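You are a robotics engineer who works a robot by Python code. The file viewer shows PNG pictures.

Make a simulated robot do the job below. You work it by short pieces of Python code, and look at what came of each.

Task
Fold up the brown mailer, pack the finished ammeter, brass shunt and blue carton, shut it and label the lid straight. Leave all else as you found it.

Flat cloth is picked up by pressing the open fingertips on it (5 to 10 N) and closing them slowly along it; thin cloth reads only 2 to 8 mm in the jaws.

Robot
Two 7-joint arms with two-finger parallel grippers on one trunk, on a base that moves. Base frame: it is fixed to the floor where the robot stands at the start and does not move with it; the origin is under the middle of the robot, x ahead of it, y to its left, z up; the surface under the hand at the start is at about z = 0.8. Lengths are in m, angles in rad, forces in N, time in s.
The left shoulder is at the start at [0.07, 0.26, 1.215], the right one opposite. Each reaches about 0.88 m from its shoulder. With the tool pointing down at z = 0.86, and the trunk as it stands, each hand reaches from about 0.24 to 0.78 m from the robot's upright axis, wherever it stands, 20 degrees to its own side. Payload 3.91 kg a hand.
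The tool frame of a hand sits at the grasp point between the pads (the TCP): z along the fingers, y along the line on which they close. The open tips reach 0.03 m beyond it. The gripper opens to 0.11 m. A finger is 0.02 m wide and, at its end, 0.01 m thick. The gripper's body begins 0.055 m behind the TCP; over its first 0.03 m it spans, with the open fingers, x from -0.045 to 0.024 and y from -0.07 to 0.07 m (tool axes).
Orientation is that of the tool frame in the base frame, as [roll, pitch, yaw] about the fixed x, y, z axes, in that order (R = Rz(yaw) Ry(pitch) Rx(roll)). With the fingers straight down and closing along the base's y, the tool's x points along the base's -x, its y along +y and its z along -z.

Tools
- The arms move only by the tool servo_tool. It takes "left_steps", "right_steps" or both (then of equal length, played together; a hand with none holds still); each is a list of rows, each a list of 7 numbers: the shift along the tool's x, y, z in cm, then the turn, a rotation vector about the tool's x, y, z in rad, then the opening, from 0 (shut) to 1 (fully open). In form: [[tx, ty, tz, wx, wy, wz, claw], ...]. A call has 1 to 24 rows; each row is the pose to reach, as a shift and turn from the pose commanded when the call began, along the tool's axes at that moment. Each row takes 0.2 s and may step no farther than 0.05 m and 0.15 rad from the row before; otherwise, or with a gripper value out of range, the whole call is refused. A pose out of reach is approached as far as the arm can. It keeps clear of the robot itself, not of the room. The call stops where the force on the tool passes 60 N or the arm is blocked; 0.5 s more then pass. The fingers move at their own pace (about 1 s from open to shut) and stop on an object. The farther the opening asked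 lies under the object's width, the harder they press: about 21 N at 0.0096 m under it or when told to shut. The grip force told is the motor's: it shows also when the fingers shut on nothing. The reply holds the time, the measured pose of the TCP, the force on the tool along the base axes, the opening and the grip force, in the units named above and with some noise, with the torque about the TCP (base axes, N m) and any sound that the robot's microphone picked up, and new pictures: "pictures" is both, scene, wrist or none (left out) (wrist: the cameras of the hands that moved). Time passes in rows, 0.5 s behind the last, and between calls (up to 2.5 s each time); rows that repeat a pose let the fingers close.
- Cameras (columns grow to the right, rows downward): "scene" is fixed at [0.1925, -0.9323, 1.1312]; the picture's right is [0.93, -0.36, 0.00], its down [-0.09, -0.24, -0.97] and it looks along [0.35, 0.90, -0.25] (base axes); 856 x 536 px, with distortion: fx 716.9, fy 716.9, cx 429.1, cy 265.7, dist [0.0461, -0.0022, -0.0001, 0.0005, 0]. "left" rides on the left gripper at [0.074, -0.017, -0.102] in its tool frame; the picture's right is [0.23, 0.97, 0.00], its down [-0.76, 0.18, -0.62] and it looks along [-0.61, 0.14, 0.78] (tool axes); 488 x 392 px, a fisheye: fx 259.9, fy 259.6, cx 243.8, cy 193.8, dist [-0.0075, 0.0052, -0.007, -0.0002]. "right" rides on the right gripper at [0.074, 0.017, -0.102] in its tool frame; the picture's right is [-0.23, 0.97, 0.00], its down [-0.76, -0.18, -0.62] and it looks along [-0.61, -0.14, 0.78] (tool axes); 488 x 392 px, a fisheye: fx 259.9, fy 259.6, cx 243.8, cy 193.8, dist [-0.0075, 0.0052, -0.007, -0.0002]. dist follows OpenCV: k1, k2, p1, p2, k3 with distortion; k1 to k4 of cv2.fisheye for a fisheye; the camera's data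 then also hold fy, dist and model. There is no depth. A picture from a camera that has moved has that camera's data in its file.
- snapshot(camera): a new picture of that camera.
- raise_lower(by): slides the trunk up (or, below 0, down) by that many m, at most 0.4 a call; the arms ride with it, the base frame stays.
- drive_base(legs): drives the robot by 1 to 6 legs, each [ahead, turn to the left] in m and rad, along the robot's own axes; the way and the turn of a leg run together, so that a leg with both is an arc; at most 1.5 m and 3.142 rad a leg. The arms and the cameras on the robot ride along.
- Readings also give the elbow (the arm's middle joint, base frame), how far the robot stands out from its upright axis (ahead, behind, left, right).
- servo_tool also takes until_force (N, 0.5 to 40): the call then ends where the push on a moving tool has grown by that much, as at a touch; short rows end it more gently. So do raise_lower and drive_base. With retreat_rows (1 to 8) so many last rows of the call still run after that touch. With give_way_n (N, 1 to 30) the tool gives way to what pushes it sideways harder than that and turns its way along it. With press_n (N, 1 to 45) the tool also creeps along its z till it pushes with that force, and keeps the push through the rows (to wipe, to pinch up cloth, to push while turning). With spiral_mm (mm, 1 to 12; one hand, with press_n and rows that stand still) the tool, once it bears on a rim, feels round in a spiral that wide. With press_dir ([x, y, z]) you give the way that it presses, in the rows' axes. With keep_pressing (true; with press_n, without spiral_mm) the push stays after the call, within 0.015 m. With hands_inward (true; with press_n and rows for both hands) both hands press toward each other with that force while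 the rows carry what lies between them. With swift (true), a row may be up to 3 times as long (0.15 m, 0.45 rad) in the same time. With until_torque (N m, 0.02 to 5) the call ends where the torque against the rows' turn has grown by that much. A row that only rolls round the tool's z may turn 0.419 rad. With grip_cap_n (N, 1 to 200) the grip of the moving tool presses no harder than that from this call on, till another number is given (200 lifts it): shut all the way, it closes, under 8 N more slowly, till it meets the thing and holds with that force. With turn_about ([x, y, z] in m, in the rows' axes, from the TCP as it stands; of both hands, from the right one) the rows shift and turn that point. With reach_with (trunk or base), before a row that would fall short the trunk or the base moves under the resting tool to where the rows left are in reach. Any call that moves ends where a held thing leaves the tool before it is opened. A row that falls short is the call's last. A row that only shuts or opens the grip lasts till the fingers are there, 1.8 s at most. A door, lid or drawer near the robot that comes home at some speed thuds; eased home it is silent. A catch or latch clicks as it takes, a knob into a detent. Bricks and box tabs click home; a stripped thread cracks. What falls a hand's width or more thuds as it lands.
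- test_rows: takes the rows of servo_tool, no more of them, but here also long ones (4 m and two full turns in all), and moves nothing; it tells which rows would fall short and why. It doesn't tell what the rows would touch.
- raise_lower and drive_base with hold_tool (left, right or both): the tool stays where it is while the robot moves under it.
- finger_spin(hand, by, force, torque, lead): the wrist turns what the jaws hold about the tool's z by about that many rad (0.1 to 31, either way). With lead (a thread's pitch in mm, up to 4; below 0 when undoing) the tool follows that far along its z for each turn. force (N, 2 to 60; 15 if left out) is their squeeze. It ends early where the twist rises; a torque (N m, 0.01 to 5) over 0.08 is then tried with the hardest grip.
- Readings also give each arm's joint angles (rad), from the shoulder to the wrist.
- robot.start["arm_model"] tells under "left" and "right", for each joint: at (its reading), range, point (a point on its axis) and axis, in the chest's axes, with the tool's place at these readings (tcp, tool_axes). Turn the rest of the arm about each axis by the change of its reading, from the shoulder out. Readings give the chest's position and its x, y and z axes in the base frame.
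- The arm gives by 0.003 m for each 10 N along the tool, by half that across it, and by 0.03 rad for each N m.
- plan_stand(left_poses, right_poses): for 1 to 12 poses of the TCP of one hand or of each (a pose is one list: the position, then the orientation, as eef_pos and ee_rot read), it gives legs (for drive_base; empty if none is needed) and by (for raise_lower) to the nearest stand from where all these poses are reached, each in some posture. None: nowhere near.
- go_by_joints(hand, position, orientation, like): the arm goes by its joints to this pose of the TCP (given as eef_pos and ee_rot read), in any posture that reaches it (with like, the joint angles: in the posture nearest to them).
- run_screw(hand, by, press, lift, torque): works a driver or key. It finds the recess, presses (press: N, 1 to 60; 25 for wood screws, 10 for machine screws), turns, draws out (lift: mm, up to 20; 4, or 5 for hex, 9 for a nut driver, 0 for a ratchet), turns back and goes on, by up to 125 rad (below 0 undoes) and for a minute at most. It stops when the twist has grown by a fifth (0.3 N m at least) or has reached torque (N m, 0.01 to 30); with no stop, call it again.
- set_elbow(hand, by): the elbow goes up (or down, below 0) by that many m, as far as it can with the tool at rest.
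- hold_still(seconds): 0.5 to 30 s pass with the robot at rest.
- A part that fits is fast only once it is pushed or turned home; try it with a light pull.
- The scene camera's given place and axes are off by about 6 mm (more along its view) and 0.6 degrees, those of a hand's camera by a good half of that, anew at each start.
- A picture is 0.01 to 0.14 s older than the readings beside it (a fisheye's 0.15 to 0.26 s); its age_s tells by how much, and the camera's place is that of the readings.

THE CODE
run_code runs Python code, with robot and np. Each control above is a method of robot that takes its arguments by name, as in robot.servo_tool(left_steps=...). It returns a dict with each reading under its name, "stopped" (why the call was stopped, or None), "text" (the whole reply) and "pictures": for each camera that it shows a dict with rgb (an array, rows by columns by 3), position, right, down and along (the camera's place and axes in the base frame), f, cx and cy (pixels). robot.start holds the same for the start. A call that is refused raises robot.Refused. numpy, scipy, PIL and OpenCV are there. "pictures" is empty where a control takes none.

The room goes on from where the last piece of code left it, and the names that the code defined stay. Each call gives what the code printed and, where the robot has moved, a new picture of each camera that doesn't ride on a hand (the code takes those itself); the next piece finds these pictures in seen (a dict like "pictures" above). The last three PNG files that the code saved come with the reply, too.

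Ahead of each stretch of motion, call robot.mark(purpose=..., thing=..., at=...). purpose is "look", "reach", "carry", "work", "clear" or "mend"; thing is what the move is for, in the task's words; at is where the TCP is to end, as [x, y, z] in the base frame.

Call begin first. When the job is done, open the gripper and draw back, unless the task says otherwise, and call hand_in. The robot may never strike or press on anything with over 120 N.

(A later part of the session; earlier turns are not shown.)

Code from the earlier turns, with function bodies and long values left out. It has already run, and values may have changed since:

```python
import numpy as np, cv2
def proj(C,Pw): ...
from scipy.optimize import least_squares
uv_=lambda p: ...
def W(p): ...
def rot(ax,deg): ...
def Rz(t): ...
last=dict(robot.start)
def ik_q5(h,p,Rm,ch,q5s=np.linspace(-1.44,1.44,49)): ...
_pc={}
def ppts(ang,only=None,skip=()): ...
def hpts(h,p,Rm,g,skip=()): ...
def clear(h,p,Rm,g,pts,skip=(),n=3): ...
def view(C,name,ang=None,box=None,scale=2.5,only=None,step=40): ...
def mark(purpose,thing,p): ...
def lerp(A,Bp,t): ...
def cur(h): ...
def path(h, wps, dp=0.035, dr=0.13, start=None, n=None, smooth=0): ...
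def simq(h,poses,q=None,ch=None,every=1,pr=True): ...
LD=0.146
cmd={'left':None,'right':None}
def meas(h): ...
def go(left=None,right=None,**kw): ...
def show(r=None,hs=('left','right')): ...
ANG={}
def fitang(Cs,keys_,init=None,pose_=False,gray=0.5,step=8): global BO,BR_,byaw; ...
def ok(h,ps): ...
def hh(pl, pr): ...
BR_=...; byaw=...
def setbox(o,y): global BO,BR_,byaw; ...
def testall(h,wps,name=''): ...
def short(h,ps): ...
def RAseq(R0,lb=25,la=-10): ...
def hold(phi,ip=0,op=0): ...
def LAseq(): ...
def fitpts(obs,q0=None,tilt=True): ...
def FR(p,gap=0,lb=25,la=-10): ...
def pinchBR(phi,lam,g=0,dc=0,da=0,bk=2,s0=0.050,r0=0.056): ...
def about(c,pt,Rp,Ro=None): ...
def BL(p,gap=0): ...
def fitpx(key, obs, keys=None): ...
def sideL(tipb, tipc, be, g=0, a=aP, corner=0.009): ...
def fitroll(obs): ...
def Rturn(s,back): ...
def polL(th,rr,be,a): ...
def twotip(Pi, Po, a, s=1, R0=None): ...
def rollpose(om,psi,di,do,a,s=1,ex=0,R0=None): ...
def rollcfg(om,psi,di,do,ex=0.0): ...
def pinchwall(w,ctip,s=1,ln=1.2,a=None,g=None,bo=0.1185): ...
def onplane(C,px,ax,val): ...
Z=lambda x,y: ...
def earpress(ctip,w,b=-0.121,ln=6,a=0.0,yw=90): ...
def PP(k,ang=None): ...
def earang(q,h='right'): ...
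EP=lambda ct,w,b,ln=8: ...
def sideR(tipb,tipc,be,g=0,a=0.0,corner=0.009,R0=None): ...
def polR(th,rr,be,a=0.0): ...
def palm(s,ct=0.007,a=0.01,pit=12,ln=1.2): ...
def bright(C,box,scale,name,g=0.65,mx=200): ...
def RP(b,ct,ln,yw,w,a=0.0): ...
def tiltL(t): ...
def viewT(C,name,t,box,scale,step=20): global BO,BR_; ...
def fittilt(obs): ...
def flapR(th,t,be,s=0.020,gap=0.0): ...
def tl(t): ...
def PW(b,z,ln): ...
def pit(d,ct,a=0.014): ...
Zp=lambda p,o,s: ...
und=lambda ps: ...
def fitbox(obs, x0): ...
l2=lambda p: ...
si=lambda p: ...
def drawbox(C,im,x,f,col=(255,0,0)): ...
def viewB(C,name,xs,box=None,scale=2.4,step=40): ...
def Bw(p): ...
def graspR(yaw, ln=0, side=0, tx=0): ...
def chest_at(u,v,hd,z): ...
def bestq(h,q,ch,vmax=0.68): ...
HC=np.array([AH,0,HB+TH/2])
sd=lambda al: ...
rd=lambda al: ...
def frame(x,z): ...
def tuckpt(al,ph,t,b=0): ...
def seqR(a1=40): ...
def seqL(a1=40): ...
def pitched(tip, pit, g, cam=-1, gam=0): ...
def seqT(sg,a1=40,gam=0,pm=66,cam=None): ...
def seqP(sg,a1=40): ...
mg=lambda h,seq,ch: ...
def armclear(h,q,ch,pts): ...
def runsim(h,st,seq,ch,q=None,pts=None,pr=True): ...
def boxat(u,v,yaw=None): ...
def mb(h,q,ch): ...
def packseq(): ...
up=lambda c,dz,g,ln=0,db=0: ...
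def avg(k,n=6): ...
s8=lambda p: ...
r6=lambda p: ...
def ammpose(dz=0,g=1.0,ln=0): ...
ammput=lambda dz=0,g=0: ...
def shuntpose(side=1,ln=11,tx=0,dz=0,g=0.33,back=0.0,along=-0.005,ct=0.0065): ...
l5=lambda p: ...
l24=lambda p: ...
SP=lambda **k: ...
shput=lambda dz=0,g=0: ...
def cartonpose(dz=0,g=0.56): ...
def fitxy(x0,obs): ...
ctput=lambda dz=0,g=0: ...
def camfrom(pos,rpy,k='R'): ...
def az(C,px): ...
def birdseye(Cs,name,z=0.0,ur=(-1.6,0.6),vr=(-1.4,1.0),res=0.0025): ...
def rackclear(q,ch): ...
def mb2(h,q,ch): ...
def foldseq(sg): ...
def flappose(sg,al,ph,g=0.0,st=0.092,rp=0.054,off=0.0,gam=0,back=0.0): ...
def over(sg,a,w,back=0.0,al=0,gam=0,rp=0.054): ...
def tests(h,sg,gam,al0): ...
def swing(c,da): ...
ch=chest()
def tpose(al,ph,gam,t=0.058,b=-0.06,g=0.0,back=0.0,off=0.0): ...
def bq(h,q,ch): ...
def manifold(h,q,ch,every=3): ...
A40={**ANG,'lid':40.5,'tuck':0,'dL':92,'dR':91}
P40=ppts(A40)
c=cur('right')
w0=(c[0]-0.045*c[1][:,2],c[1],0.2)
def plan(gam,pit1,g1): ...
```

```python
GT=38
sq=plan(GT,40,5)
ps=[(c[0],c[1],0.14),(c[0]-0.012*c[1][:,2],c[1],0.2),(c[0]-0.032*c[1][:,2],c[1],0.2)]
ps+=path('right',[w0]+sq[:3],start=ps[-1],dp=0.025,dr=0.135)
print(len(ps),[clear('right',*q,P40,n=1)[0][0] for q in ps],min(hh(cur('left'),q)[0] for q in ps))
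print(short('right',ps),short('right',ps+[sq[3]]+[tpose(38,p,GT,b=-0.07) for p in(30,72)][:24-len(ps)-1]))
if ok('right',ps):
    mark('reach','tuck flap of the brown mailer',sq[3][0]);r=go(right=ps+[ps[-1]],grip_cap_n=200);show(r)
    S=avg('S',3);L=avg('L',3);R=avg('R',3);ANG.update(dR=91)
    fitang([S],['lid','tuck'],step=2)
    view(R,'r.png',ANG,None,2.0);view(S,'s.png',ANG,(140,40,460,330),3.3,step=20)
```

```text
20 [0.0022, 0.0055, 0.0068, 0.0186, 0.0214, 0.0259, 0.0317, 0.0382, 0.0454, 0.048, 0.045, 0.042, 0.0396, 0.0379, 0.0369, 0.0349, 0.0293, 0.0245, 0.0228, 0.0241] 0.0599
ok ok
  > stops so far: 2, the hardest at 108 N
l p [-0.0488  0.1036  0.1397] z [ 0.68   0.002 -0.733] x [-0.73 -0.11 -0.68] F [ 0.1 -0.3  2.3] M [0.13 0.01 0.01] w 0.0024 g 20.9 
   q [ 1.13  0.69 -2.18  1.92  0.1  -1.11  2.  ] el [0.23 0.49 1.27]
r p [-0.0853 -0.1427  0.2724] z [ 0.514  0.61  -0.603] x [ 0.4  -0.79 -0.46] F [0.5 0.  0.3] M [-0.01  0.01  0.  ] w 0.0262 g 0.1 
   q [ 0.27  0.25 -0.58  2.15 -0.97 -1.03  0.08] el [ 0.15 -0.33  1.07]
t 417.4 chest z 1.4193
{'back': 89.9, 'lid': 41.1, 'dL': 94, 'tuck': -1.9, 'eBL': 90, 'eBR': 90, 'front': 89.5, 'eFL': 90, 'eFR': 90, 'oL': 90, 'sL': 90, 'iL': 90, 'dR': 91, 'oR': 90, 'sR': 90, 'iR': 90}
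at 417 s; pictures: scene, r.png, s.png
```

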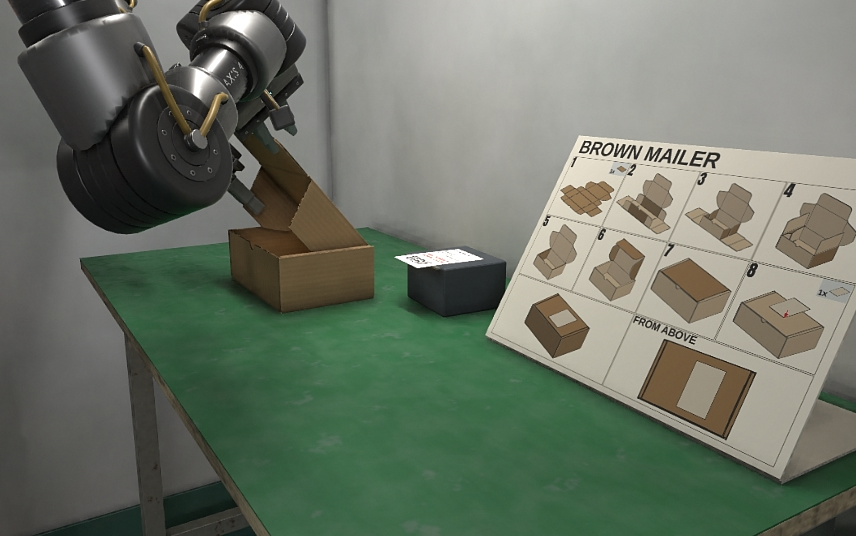

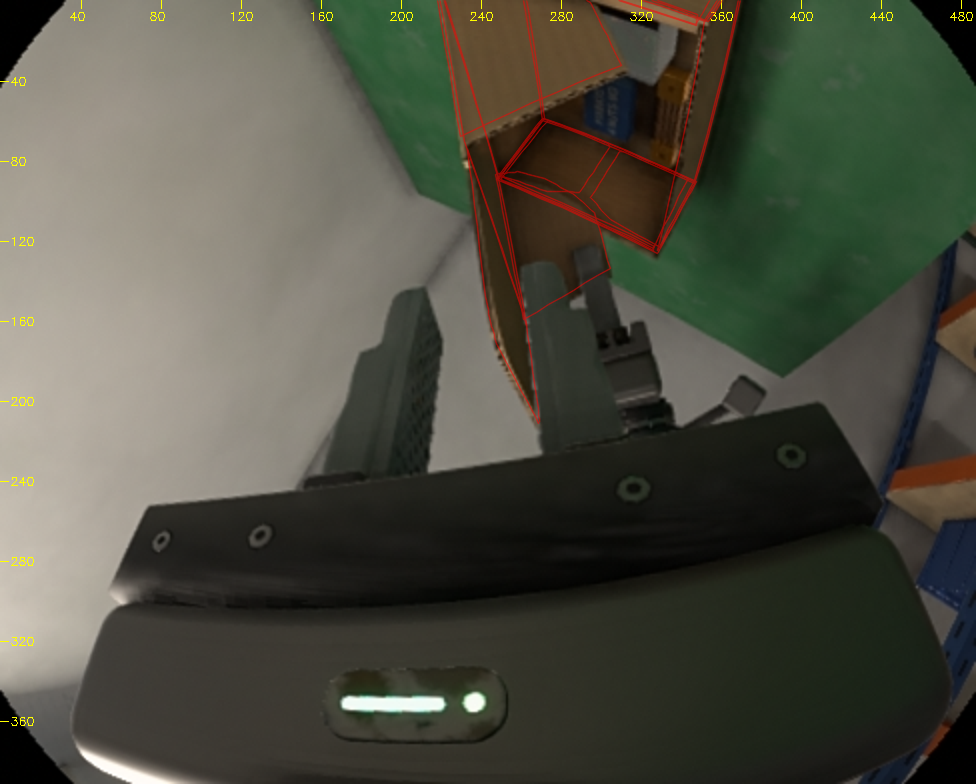

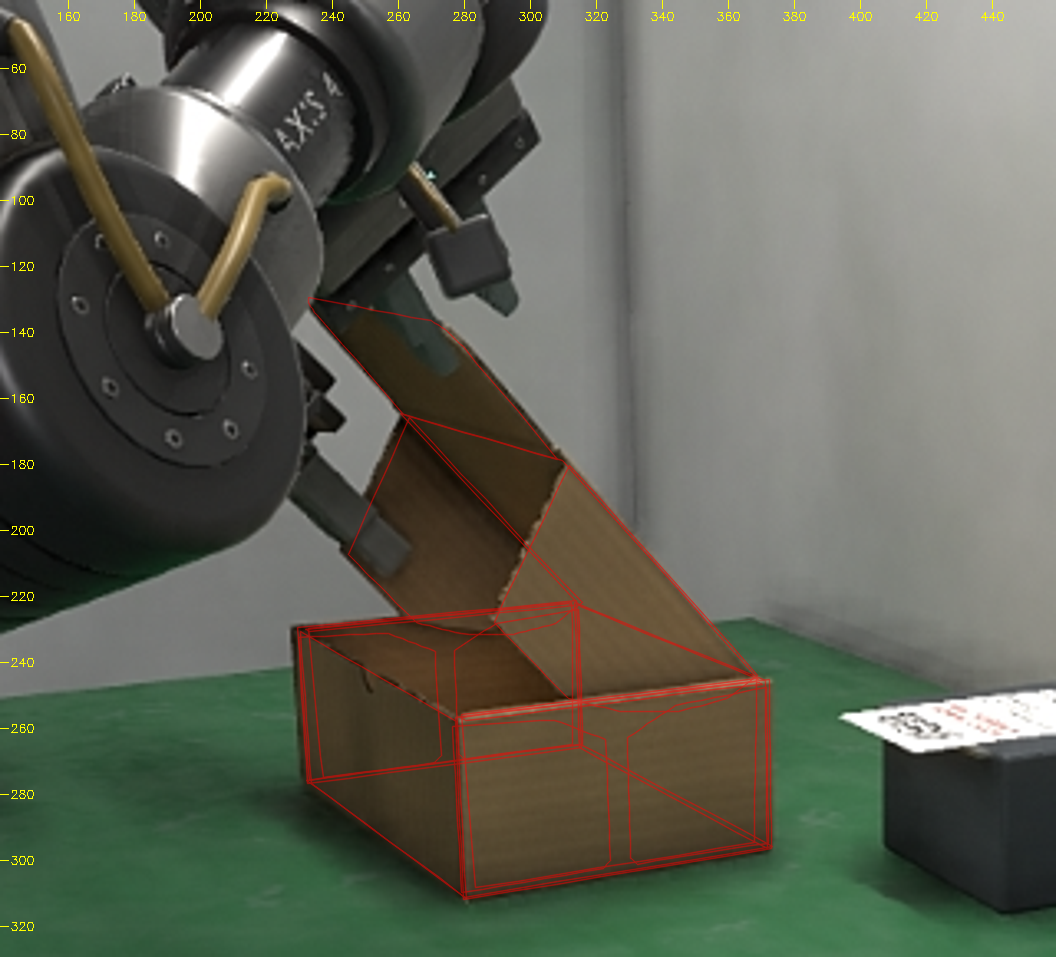

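```python
ANG.update(tuck=-0.5,lid=40.7);P40=ppts(ANG);AL0=40.5
cmd['right']=None;cmd['left']=None
TP=lambda al,ph,**k:tpose(al,ph,GT,**{'t':0.056,'b':-0.068,**k})
pin=path('right',[TP(AL0,0,g=0.2,t=0.066,b=-0.09),TP(AL0,0,g=0.12)],dp=0.018)+[TP(AL0,0,g=0.0)]*2
def lidtip(al,s=0.112,b=0.06,gap=0.0,pit=10,ln=10):
    Rm=rot('a',-ln)@frame([-1,0,0],-sd(pit));e=HC+s*sd(al)-(0.0015+gap)*rd(al)+[0,b,0]
    cs=np.array([Rm@[x,y,0.03] for x in(-.01,.01) for y in(-.009,.009)]);k=np.argmax(cs@rd(al))
    return (e-cs[k],Rm,0.0)
cl=cur('left');l0=(cl[0]-0.04*cl[1][:,2],cl[1],0.2)
lw=[l0,(l0[0]+[-0.002,0.075,0.004],cl[1],0.15),(np.array([-0.03,0.195,0.215]),lerp(cl,lidtip(38),0.55)[1],0.05),(lidtip(38,gap=0.03)[0]+[0,0.06,0.005],lidtip(38)[1],0),lidtip(38,gap=0.012)]
pl=[(cl[0],cl[1],0.14),(cl[0]-0.014*cl[1][:,2],cl[1],0.2)];pl+=path('left',lw,start=pl[-1],dp=0.026,dr=0.12,smooth=1)
print(len(pl),[clear('left',*q,P40,n=1)[0][:3:2] for q in pl],min(hh(q,pin[-1])[0] for q in pl))
qs=simq('left',pl+[lidtip(a) for a in(50,70,90)],every=3);print('rack',min(rackclear(q,ch) for q in qs),min(armclear('left',q,ch,P40) for q in qs[:len(pl)]))
print(short('left',pl+[lidtip(a) for a in(50,70,90)]),short('right',pin))
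def tippush(al,ph,pit,w,t=0.050,b=-0.075,gap=0.0,gam=GT):
    # the upper fingertip's leading corner on the tuck's outer face
    Rm=pitched(np.zeros(3),pit,0,-1,gam)[1];n=rd(al+ph);sy=-np.sign(Rm[:,1]@rd(pit))
    cs=np.array([Rm@[x,sy*(w/2+y),0.03-(0.002 if y else 0)] for x in(-.01,.01) for y in(0,.009)])
    k=np.argmax(cs@n+1e-6*np.array([0,0,1,1]));ref=Rm@[0.01,sy*w/2,0.03]
    p=tuckpt(al,ph,t,b)-(0.0015+gap)*n-ref;p=p-n*((cs[k]-ref)@n)
    return (p,Rm,w/0.11)
print(TP(38,72)[0],tippush(38,72,110,0.003)[0])
sq=[TP(38,p) for p in(20,45,72)]+[tippush(38,74,100,0.02),tippush(39,88,85,0.04),tippush(42,102,70,0.05),tippush(47,110,60,0.05),tippush(57,109,56,0.05,t=0.046),tippush(67,104,55,0.05,t=0.038)]
q=simq('right',pin,pr=False)[-1];runsim('right',pin[-1],sq,ch,q);testall('right',[pin[-1]]+sq)
for (al,ph),q in zip(((38,72),(38,74),(39,88),(42,102),(47,110),(57,109),(67,104)),sq[2:]):
    print(al,ph,clear('right',*q,ppts({**ANG,'lid':al,'tuck':ph}),n=3),hh(lidtip(al),q)[0])
```

```text
15 [(0.005, 'dL'), (0.0084, 'dL'), (0.0063, 'dL'), (0.0121, 'dL'), (0.0309, 'tuck'), (0.0207, 'tuck'), (0.0208, 'tuck'), (0.0249, 'tuck'), (0.0201, 'tuck'), (0.0313, 'tuck'), (0.0297, 'dL'), (0.0294, 'dL'), (0.0327, 'dL'), (0.025, 'lid'), (0.0171, 'lid')] 0.0741
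   2 e0.000 [ 1.17  0.73 -2.23  2.05  0.17 -1.19  1.95] el [0.23 0.51 1.29]
   5 e0.000 [ 1.3   0.9  -2.28  2.06  0.01 -0.98  2.04] el [0.2  0.55 1.33]
   8 e0.000 [ 1.56  0.81 -2.21  1.89 -0.6  -0.44  2.47] el [0.24 0.53 1.4 ]
   11 e0.000 [ 1.59  0.6  -2.15  1.65 -0.74 -0.12  2.56] el [0.29 0.47 1.41]
   14 e0.000 [ 1.55  0.45 -2.12  1.61 -0.78 -0.11  2.67] el [0.32 0.42 1.4 ]
   17 e0.000 [ 1.36  0.45 -2.18  1.61 -0.63 -0.28  2.61] el [0.31 0.42 1.33]
rack 0.051 (0.028, 'wr2')
ok ok
[-0.087524   -0.08646984  0.17231098] [-0.08767117 -0.08558974  0.17225741]
   0 e0.000 m0.51 [ 0.11  0.18 -0.88  1.98  0.12 -0.79 -1.04] elv-0.29 None None
   1 e0.000 m0.57 [ 0.01  0.19 -0.98  1.76  0.36 -0.17 -1.4 ] elv-0.30 None None
   2 e0.000 m0.51 [ 0.07  0.11 -1.02  1.3   0.47  0.53 -1.53] elv-0.28 None None
   3 e0.000 m0.52 [ 0.04  0.13 -1.01  1.41  0.43  0.33 -1.48] elv-0.28 None None
   4 e0.000 m0.54 [ 0.02  0.15 -0.97  1.52  0.36  0.05 -1.37] elv-0.29 None None
   5 e0.000 m0.55 [ 0.02  0.16 -0.93  1.61  0.26 -0.23 -1.22] elv-0.29 None None
   6 e0.000 m0.56 [ 0.03  0.16 -0.9   1.65  0.16 -0.41 -1.09] elv-0.30 None None
   7 e0.000 m0.56 [ 0.03  0.16 -0.89  1.64  0.13 -0.43 -1.04] elv-0.30 None None
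   8 e0.000 m0.56 [ 0.01  0.16 -0.9   1.6   0.13 -0.4  -1.03] elv-0.30 None None
 every row is in reach
38 72 [(-0.0017, 'tip-', 'tuck'), (-0.0014, 'tip+', 'tuck'), (-0.001, 'fin+', 'tuck')] 0.1122
38 74 [(0.0006, 'tip-', 'tuck'), (0.005, 'fin-', 'tuck'), (0.0113, 'fin+', 'tuck')] 0.1098
39 88 [(0.0021, 'tip-', 'tuck'), (0.0155, 'fin-', 'tuck'), (0.0184, 'tip+', 'tuck')] 0.1124
42 102 [(0.0021, 'tip-', 'tuck'), (0.0136, 'tip+', 'front'), (0.0207, 'tip+', 'tuck')] 0.1156
47 110 [(0.0008, 'tip-', 'tuck'), (0.003, 'tip+', 'front'), (0.021, 'tip+', 'tuck')] 0.114
57 109 [(0.0002, 'tip-', 'tuck'), (0.0085, 'tip+', 'front'), (0.018, 'fin-', 'tuck')] 0.1124
67 104 [(0.0005, 'tip-', 'tuck'), (0.0166, 'fin-', 'tuck'), (0.0168, 'tip+', 'front')] 0.1114
at 417 s; pictures: scene
```

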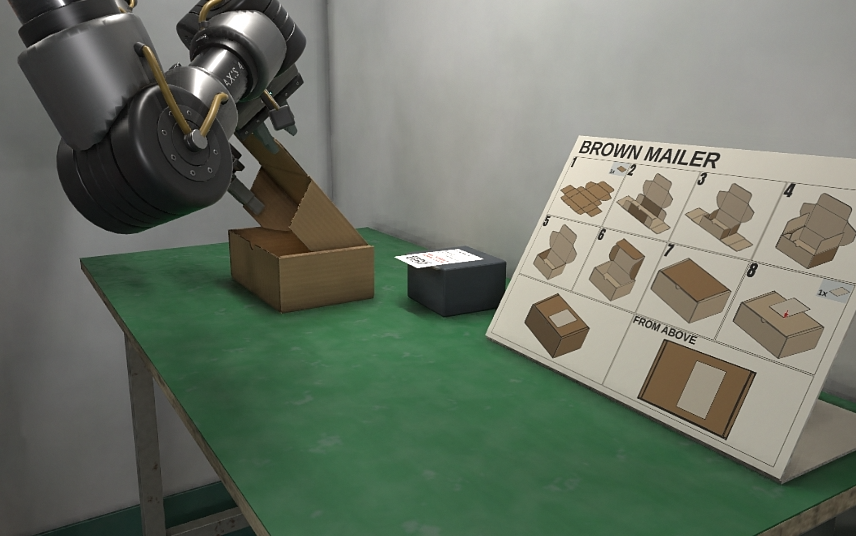

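```python
if ok('right',pin):
    mark('reach','tuck flap of the brown mailer',pin[-1][0]);r=go(right=pin+[pin[-1]]);show(r)
    if 0.0015<last['right_width']<0.005 and ok('left',pl):
        cmd['left']=None
        mark('reach','lid of the brown mailer',pl[-1][0]);r=go(left=pl+[pl[-1]]);show(r)
        S=avg('S',3);L=avg('L',3);R=avg('R',3);ANG.update(dL=91)
        view(R,'r.png',ANG,None,2.0);view(L,'l.png',ANG,None,2.0);view(S,'s.png',ANG,(140,40,460,330),3.3,step=20)
```

```text
> stops so far: 2, the hardest at 108 N
l p [-0.0485  0.1038  0.1399] z [ 0.68   0.004 -0.733] x [-0.73 -0.11 -0.68] F [ 0.7 -0.1  2.4] M [0.1  0.05 0.04] w 0.0021 g 21.2 
   q [ 1.13  0.69 -2.18  1.92  0.09 -1.11  2.01] el [0.24 0.49 1.27]
r p [-0.0688 -0.0868  0.2552] z [ 0.504  0.617 -0.604] x [ 0.4  -0.79 -0.47] F [-0.4 -0.1  0. ] M [-0.02  0.11  0.01] w 0.0022 g 21.0 
   q [ 0.26  0.13 -0.66  1.98 -0.69 -1.05 -0.23] el [ 0.14 -0.28  1.07]
t 419.5 chest z 1.4193
  > stops so far: 2, the hardest at 108 N
l p [0.0221 0.0563 0.2127] z [ 0.177 -0.173 -0.969] x [-0.98 -0.03 -0.17] F [ 0.1  0.4 -0.5] M [0.02 0.02 0.04] w 0.0004 g 9.6 
   q [ 1.44  0.5  -1.92  1.59 -0.92 -0.18  2.59] el [0.31 0.43 1.37]
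r p [-0.0686 -0.0871  0.2568] z [ 0.507  0.619 -0.6  ] x [ 0.4  -0.79 -0.47] F [0.1 0.3 1.4] M [ 0.03 -0.03  0.04] w 0.0024 g 20.9 
   q [ 0.26  0.13 -0.66  1.98 -0.67 -1.05 -0.24] el [ 0.14 -0.28  1.06]
t 423.4 chest z 1.4203
at 423 s; pictures: scene, r.png, l.png, s.png
```

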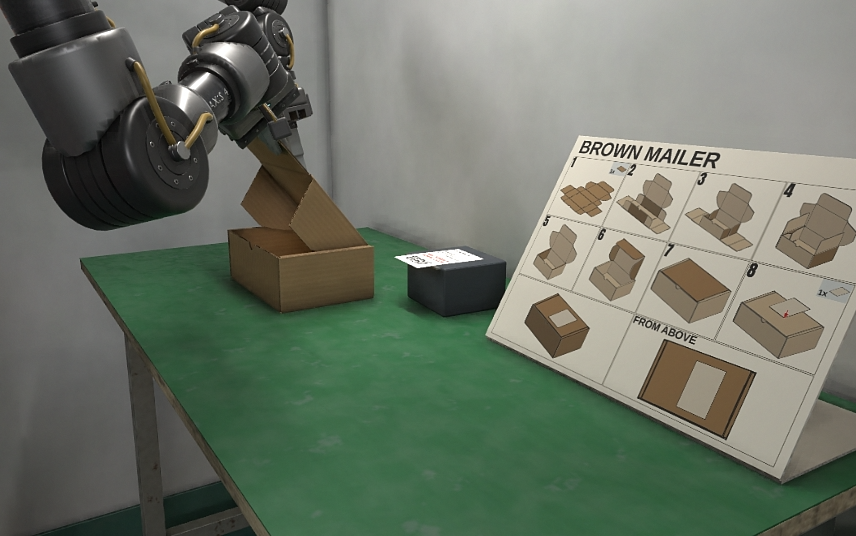

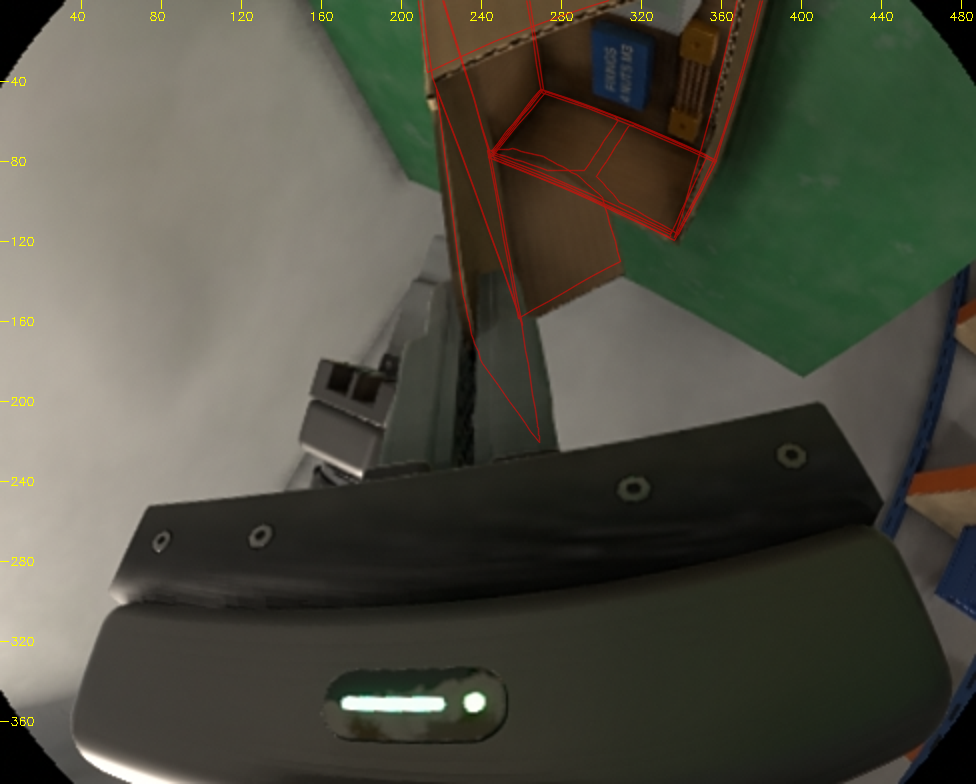

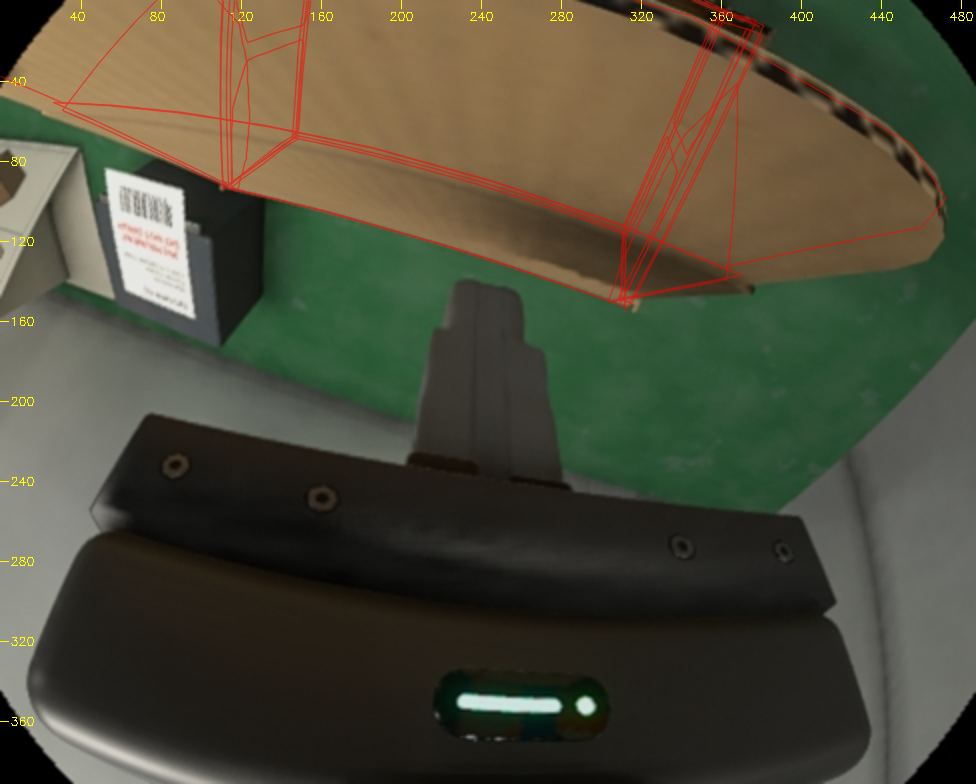

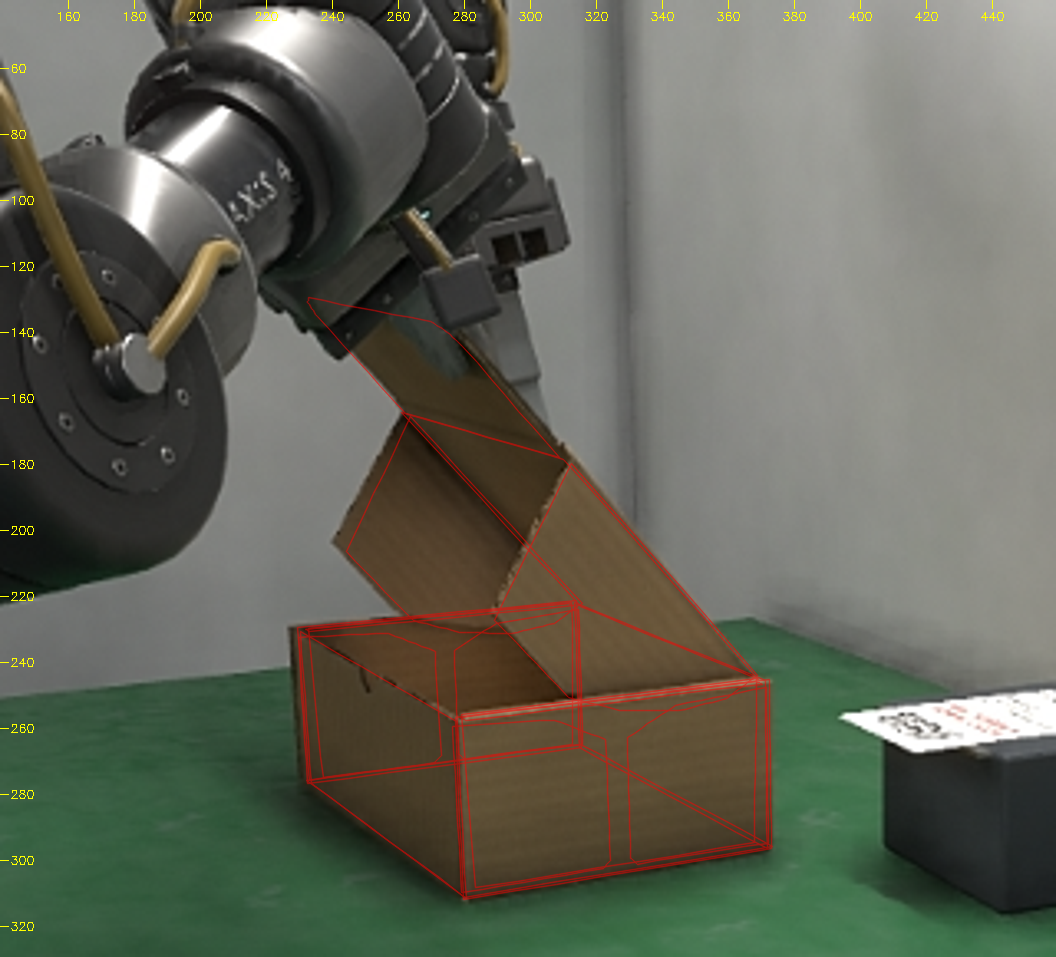

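```python
fitang([S,L,R],['lid'],pose_=True,step=1.5);cmd['left']=cmd['right']=None
cr=cur('right');AL0=ANG['lid'];CR=HC+LD*sd(AL0)
tip=cr[0]+0.03*cr[1][:,2];print('pinch t,off',(tip-CR)@sd(AL0),(tip-CR)@rd(AL0),'pad normal tilt',np.degrees(np.arcsin(cr[1][:,1]@sd(AL0))),np.degrees(np.arcsin(cr[1][1,1])))
phs=[2,6,12,19,26,33,40,47,54,61,67,72,72]
pr=[about(cr,CR,rot('b',-p)) for p in phs]
pl=path('left',[lidtip(AL0,gap=0.004)],n=6)
print(clear('right',*pr[-1],ppts({**ANG,'tuck':72},skip=['tuck']),n=2),hpts('right',*pr[-1])[:,2].min())
if ok('right',pr) and ok('left',pl):
    mark('work','tuck flap of the brown mailer',pr[-1][0]);r=go(left=pl,right=pr);show(r)
    S=avg('S',3);L=avg('L',3);R=avg('R',3);ANG.update(tuck=70)
    fitang([S,L,R],['lid','tuck'],pose_=True,step=2)
    view(R,'r.png',ANG,None,2.0);view(L,'l.png',ANG,None,2.0);view(S,'s.png',ANG,(140,40,460,330),3.3,step=20)
```

```text
pose shift mm/deg [-2.3  3.9] 0.81
{'back': 89.9, 'lid': 39.6, 'dL': 91, 'tuck': -0.5, 'eBL': 90, 'eBR': 90, 'front': 89.5, 'eFL': 90, 'eFR': 90, 'oL': 90, 'sL': 90, 'iL': 90, 'dR': 91, 'oR': 90, 'sR': 90, 'iR': 90}
pinch t,off 0.0553288224644574 0.0012903639909414705 pad normal tilt -0.6878708369570681 0.4828939827697399
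[(0.0225, 'body', 'oR'), (0.0236, 'body', 'front')] 0.04491176707464378
  > stops so far: 2, the hardest at 108 N
l p [0.0157 0.0559 0.2081] z [ 0.169 -0.171 -0.971] x [-0.99 -0.03 -0.17] F [0.1 0.4 0.3] M [0.   0.06 0.01] w 0.0004 g 9.3 
   q [ 1.43  0.52 -1.92  1.62 -0.92 -0.2   2.6 ] el [0.31 0.44 1.36]
r p [-0.09   -0.0895  0.1659] z [0.73  0.612 0.304] x [ 0.57 -0.79  0.23] F [-0.2 -0.8  0.4] M [-0.08  0.15  0.04] w 0.0022 g 21.1 
   q [ 0.08  0.1  -1.03  1.23  0.48  0.61 -1.52] el [ 0.06 -0.27  1.04]
t 426.1 chest z 1.4203
pose shift mm/deg [ 7. -0.] 0.23
{'back': 89.9, 'lid': 42.2, 'dL': 91, 'tuck': 62.9, 'eBL': 90, 'eBR': 90, 'front': 89.5, 'eFL': 90, 'eFR': 90, 'oL': 90, 'sL': 90, 'iL': 90, 'dR': 91, 'oR': 90, 'sR': 90, 'iR': 90}
at 426 s; pictures: scene, r.png, l.png, s.png
```

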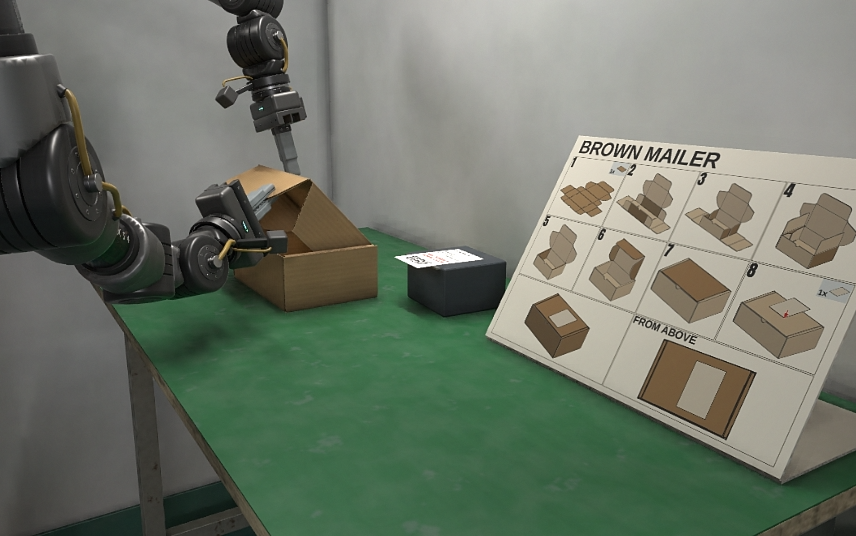

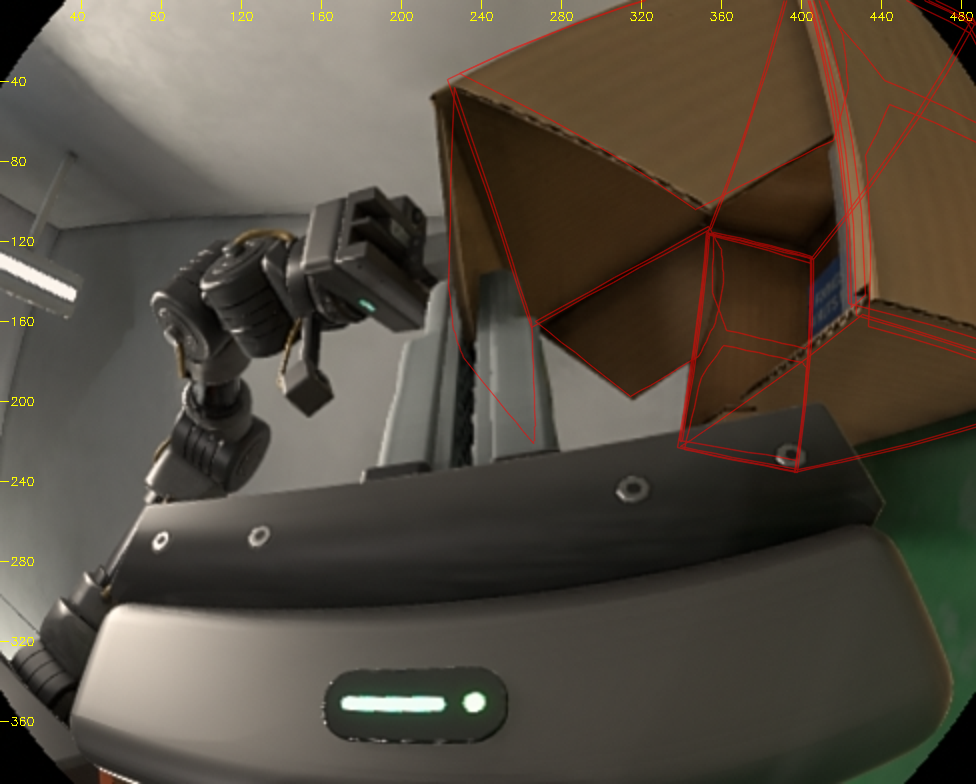

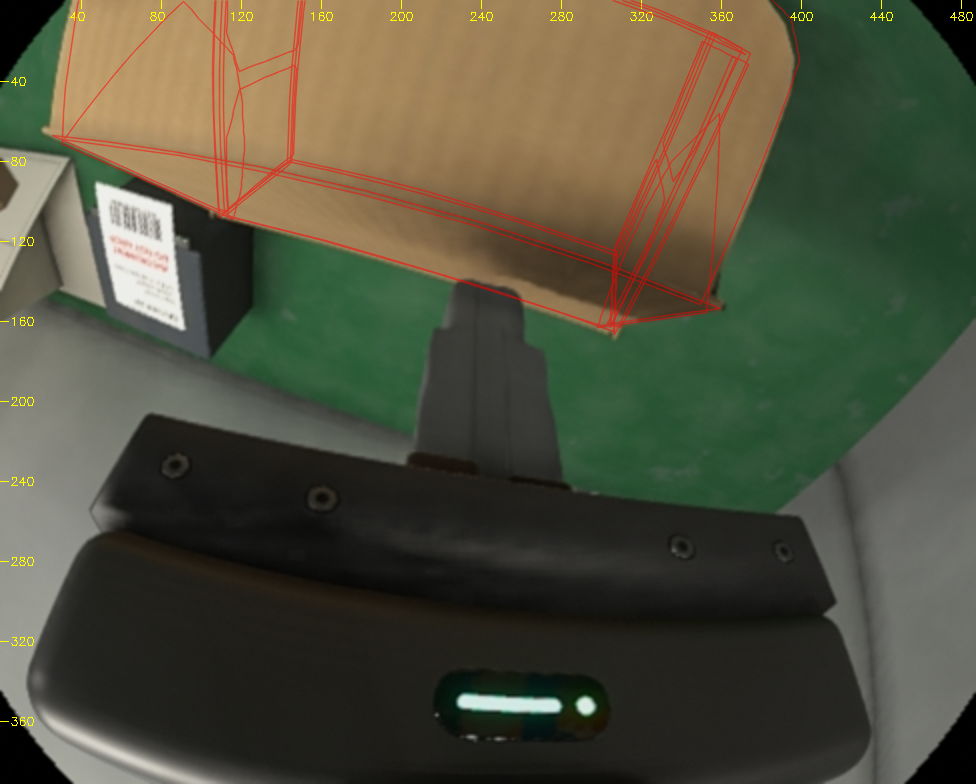

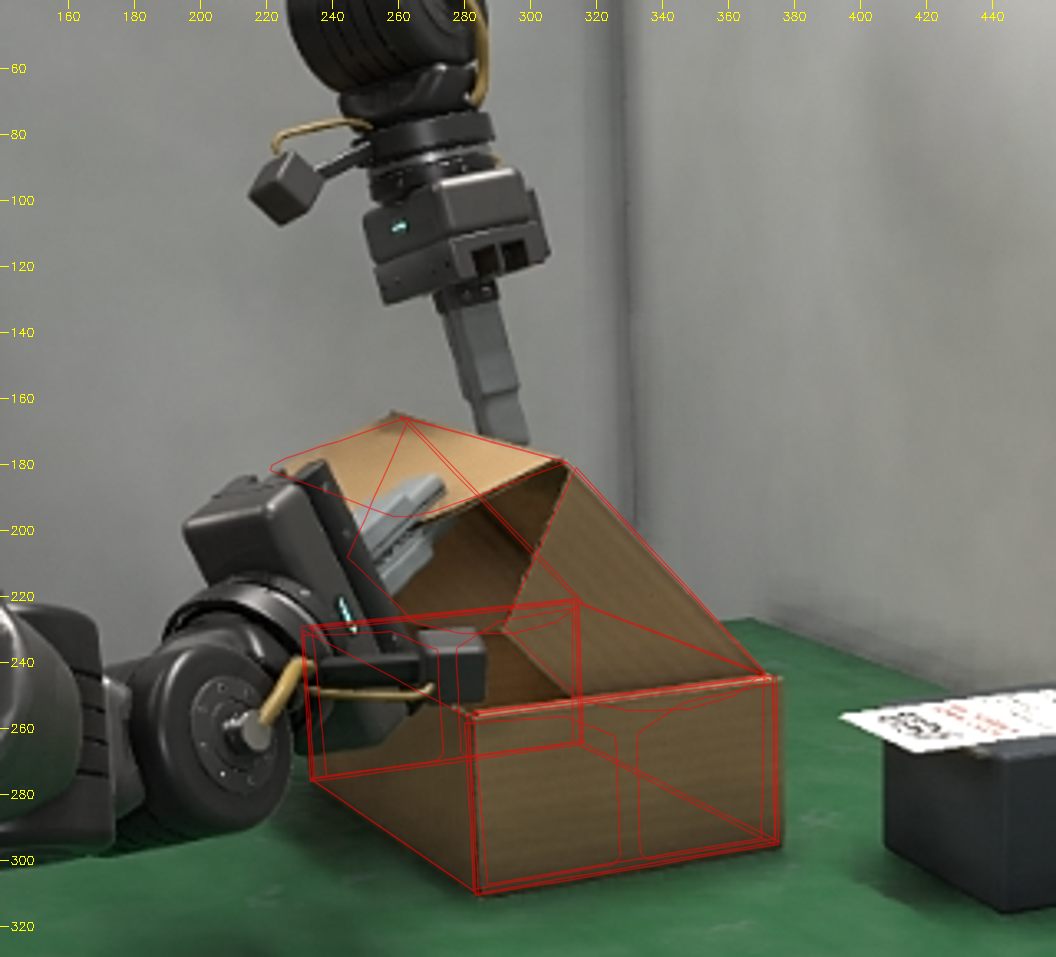

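```python
p2=lambda p:Zp(p,(0,0),2);s33=lambda p:Zp(p,(140,40),3.3)
def fitlid(obs,x0,free):
    names_=['da','db','dyaw','al','LD','lw','hc','bw','bd']
    def pt(x,k):
        if k[0]=='lid': q=np.array([x['bd']-0.0015,0,x['hc']])+(x['LD'] if k[1] is None else k[1])*sd(x['al'])+k[2]*rd(x['al'])+[0,k[3]*x['lw'],0]
        else: q=np.array([k[1]*x['bd'],k[2]*x['bw'],k[3]])
        return Rz(np.radians(x['dyaw']))@q+[x['da'],x['db'],0]
    def f(v):
        x={**x0,**dict(zip(free,v))};return np.concatenate([proj(C,W(pt(x,k))[None])[0]-px for C,k,px in obs])
    so=least_squares(f,[x0[k] for k in free],x_scale=[1 if k in('al','dyaw') else 0.002 for k in free]);x={**x0,**dict(zip(free,so.x))};print({k:round(float(v),4) for k,v in x.items()},so.fun.round(1));return x
obs=[(R,('lid',None,0,-1),p2((432,97))),(R,('lid',0.114,0.073,-0.99),p2((711,212))),(R,('lid',0.114,0.073,0.99),p2((633,398))),(R,('box',-1,-1,0.086),p2((873,299))),
     (L,('lid',None,0,1),p2((725,306))),(L,('lid',None,0,-1),p2((43,130))),(L,('box',1,1,0.086),p2((615,336))),(L,('box',1,-1,0.086),p2((211,215))),
     (S,('lid',None,0,-1),s33((563,459))),(S,('lid',None,0,1),s33((393,412))),(S,('box',-1,-1,0),s33((481,897))),(S,('box',1,-1,0),s33((783,845))),(S,('box',1,-1,0.086),s33((783,678))),(S,('box',-1,-1,0.086),s33((477,714))),(S,('box',-1,1,0),s33((309,780)))]
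x0=dict(da=0,db=0,dyaw=0,al=42,LD=0.146,lw=0.108,hc=0.0845,bw=0.120,bd=0.0787)
X=fitlid(obs,x0,['da','db','dyaw','al','LD','lw','bw','bd'])
cr=meas('right');tip=cr[0]+0.03*cr[1][:,2];pit=np.degrees(np.arctan2(cr[1][0,2],-cr[1][2,2]));print('pitch',pit,'crease by hand',tip-0.0553*sd(pit),'by fit',np.array([X['bd']-0.0015+X['da'],0,0.0845])+X['LD']*sd(X['al']))
```

```text
{'da': 0.0014, 'db': -0.0006, 'dyaw': -0.4362, 'al': 42.944, 'LD': 0.1509, 'lw': 0.1062, 'hc': 0.0845, 'bw': 0.1214, 'bd': 0.0771} [-0.5 -2.9 -1.5 -0.5  0.6 -1.1 -3.7 -0.1 -0.8 -1.7  0.4 -2.   2.7  2.1
 -1.2  0.  -1.9 -0.9 -0.1 -0.6  0.3  1.2  0.6  1.4  0.  -0.7 -1.   0.2
  0.7  0.1]
pitch 112.51989071108669 crease by hand [-0.02422144 -0.07085506  0.1961494 ] by fit [-0.02585116  0.          0.19497403]
at 426 s; pictures: none, as the robot has not moved
```

```python
setbox(W(np.array([0.0005,-0.0006,0])),byaw+np.radians(-0.44));LD=0.150;_pc.pop('lid',None);_pc.pop('tuck',None);ANG.update(lid=42.7,tuck=70)
cmd['left']=cmd['right']=None;cr=cur('right');CR=HC+LD*sd(42.7)
ref=cr[0]+cr[1]@[0.01,0,0.03];print('contact t,off,b',(ref-CR)@sd(112.5),(ref-CR)@rd(112.5),ref[1])
tc=float((ref-CR)@sd(112.5));bc_=float(ref[1])
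sch=[(42.7,70,112.5,0.003,tc),(42.7,71,106,0.014,tc),(42.8,76,97,0.028,tc),(43.2,84,86,0.04,tc),(44.2,93,74,0.05,tc),(46,102,62,0.056,tc),(49,108,53,0.058,tc),(52,111,48,0.058,tc),(55.5,111.5,46,0.058,tc)]
wR=[tippush(al,ph,pit,w,t=t,b=bc_) for al,ph,pit,w,t in sch];print(wR[0][0]-cr[0])
for x,q in zip(sch,wR): print(x[:3],clear('right',*q,ppts({**ANG,'lid':x[0],'tuck':x[1]},skip=['tuck']),n=1),clear('right',*q,ppts({**ANG,'lid':x[0],'tuck':x[1]},only=['tuck']),n=2),hh(lidtip(x[0]),q)[0])
def interp(sch,n):
    A=np.array(sch,float);s=np.r_[0,np.cumsum(np.maximum(np.abs(np.diff(A[:,2]))/7,np.abs(np.diff(A[:,0]))/2.5))]
    return [tuple(np.interp(k,s,A[:,j]) for j in range(A.shape[1])) for k in np.linspace(0,s[-1],n+1)[1:]]
fine=interp(sch,14)
pr=[tippush(al,ph,pit,w,t=t,b=bc_) for al,ph,pit,w,t in fine];pl=[lidtip(x[0],s=0.118,gap=0.001) for x in fine]
print(short('right',pr),short('left',pl),pl[0][0]-cur('left')[0])
```

```text
contact t,off,b 0.04829866475959351 -0.001062508079231618 -0.07872543479000717
[ 4.94456676e-04 -5.12416422e-05 -1.15921609e-03]
(42.7, 70, 112.5) [(0.0286, 'body', 'oR')] [(-0.0001, 'tip-', 'tuck'), (0.0001, 'tip+', 'tuck')] 0.1151
(42.7, 71, 106) [(0.0339, 'tip+', 'dR')] [(0.0002, 'tip-', 'tuck'), (0.0031, 'fin-', 'tuck')] 0.1142
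(42.8, 76, 97) [(0.0282, 'tip+', 'dR')] [(0.0002, 'tip-', 'tuck'), (0.0085, 'fin-', 'tuck')] 0.114
(43.2, 84, 86) [(0.028, 'tip+', 'dR')] [(0.0003, 'tip-', 'tuck'), (0.0152, 'fin-', 'tuck')] 0.1143
(44.2, 93, 74) [(0.0152, 'tip+', 'front')] [(0.0003, 'tip-', 'tuck'), (0.0207, 'fin-', 'tuck')] 0.1149
(46, 102, 62) [(0.0113, 'tip+', 'front')] [(0.0003, 'tip-', 'tuck'), (0.0232, 'fin-', 'tuck')] 0.1159
(49, 108, 53) [(0.0154, 'tip+', 'front')] [(-0.0006, 'tip-', 'tuck'), (0.0195, 'fin-', 'tuck')] 0.1176
(52, 111, 48) [(0.019, 'tip+', 'front')] [(-0.0004, 'tip-', 'tuck'), (0.0168, 'fin-', 'tuck')] 0.1166
(55.5, 111.5, 46) [(0.0229, 'tip+', 'front')] [(-0.0004, 'tip-', 'tuck'), (0.0151, 'fin-', 'tuck')] 0.1162
ok ok [-4.36623812e-03  4.34392206e-06 -2.84652768e-03]
at 426 s; pictures: scene
```

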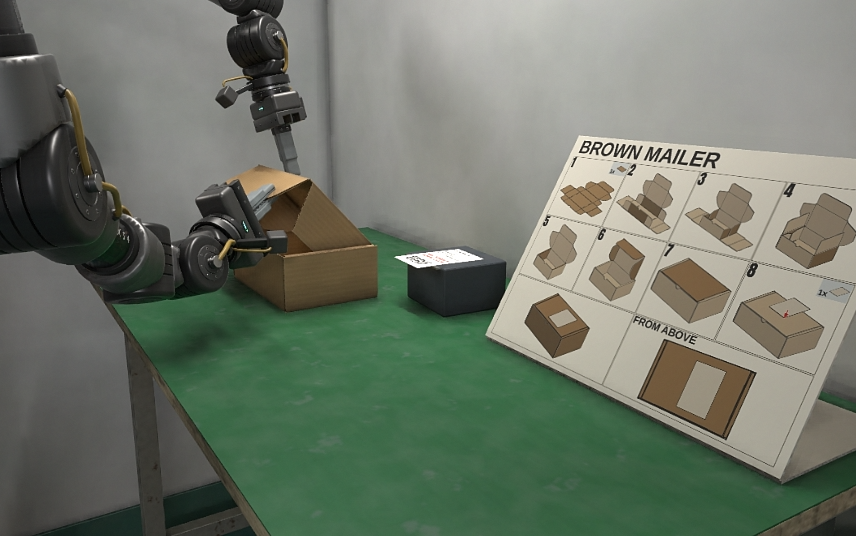

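```python
gs=[q[2] for q in pr]+[pr[-1][2]]
pr2=[(cur('right')[0],cur('right')[1],0.05)]+[(q[0],q[1],0.4*gs[i]+0.6*gs[i+1]) for i,q in enumerate(pr)]
pl2=[pl[0]]+pl
mark('work','tuck flap of the brown mailer',pr2[-1][0]);r=go(left=pl2+[pl2[-1]],right=pr2);show(r)
S=avg('S',3);L=avg('L',3);R=avg('R',3);ANG.update(lid=55.5,tuck=110)
view(R,'r.png',ANG,None,2.0);view(L,'l.png',ANG,None,2.0);view(bright(S,0,0,0),'s.png',ANG,(180,120,420,330),4.4,step=20)
```

```text
> stops so far: 2, the hardest at 108 N
l p [-0.0148  0.0564  0.1861] z [ 0.178 -0.177 -0.968] x [-0.98 -0.03 -0.18] F [ 0.8 -0.3  0.8] M [-0.05 -0.02  0.03] w 0.0004 g 9.3 
   q [ 1.39  0.53 -1.95  1.68 -0.87 -0.27  2.61] el [0.3  0.44 1.35]
r p [-0.1021 -0.0888  0.1234] z [ 0.569  0.618 -0.542] x [ 0.44 -0.79 -0.43] F [-0.1 -0.9  1.3] M [ 0.03 -0.07 -0.06] w 0.0571 g 0.1 
   q [ 0.07  0.17 -0.84  1.69 -0.05 -0.61 -0.83] el [ 0.06 -0.3   1.04]
t 429.7 chest z 1.4208
at 430 s; pictures: scene, r.png, l.png, s.png
```

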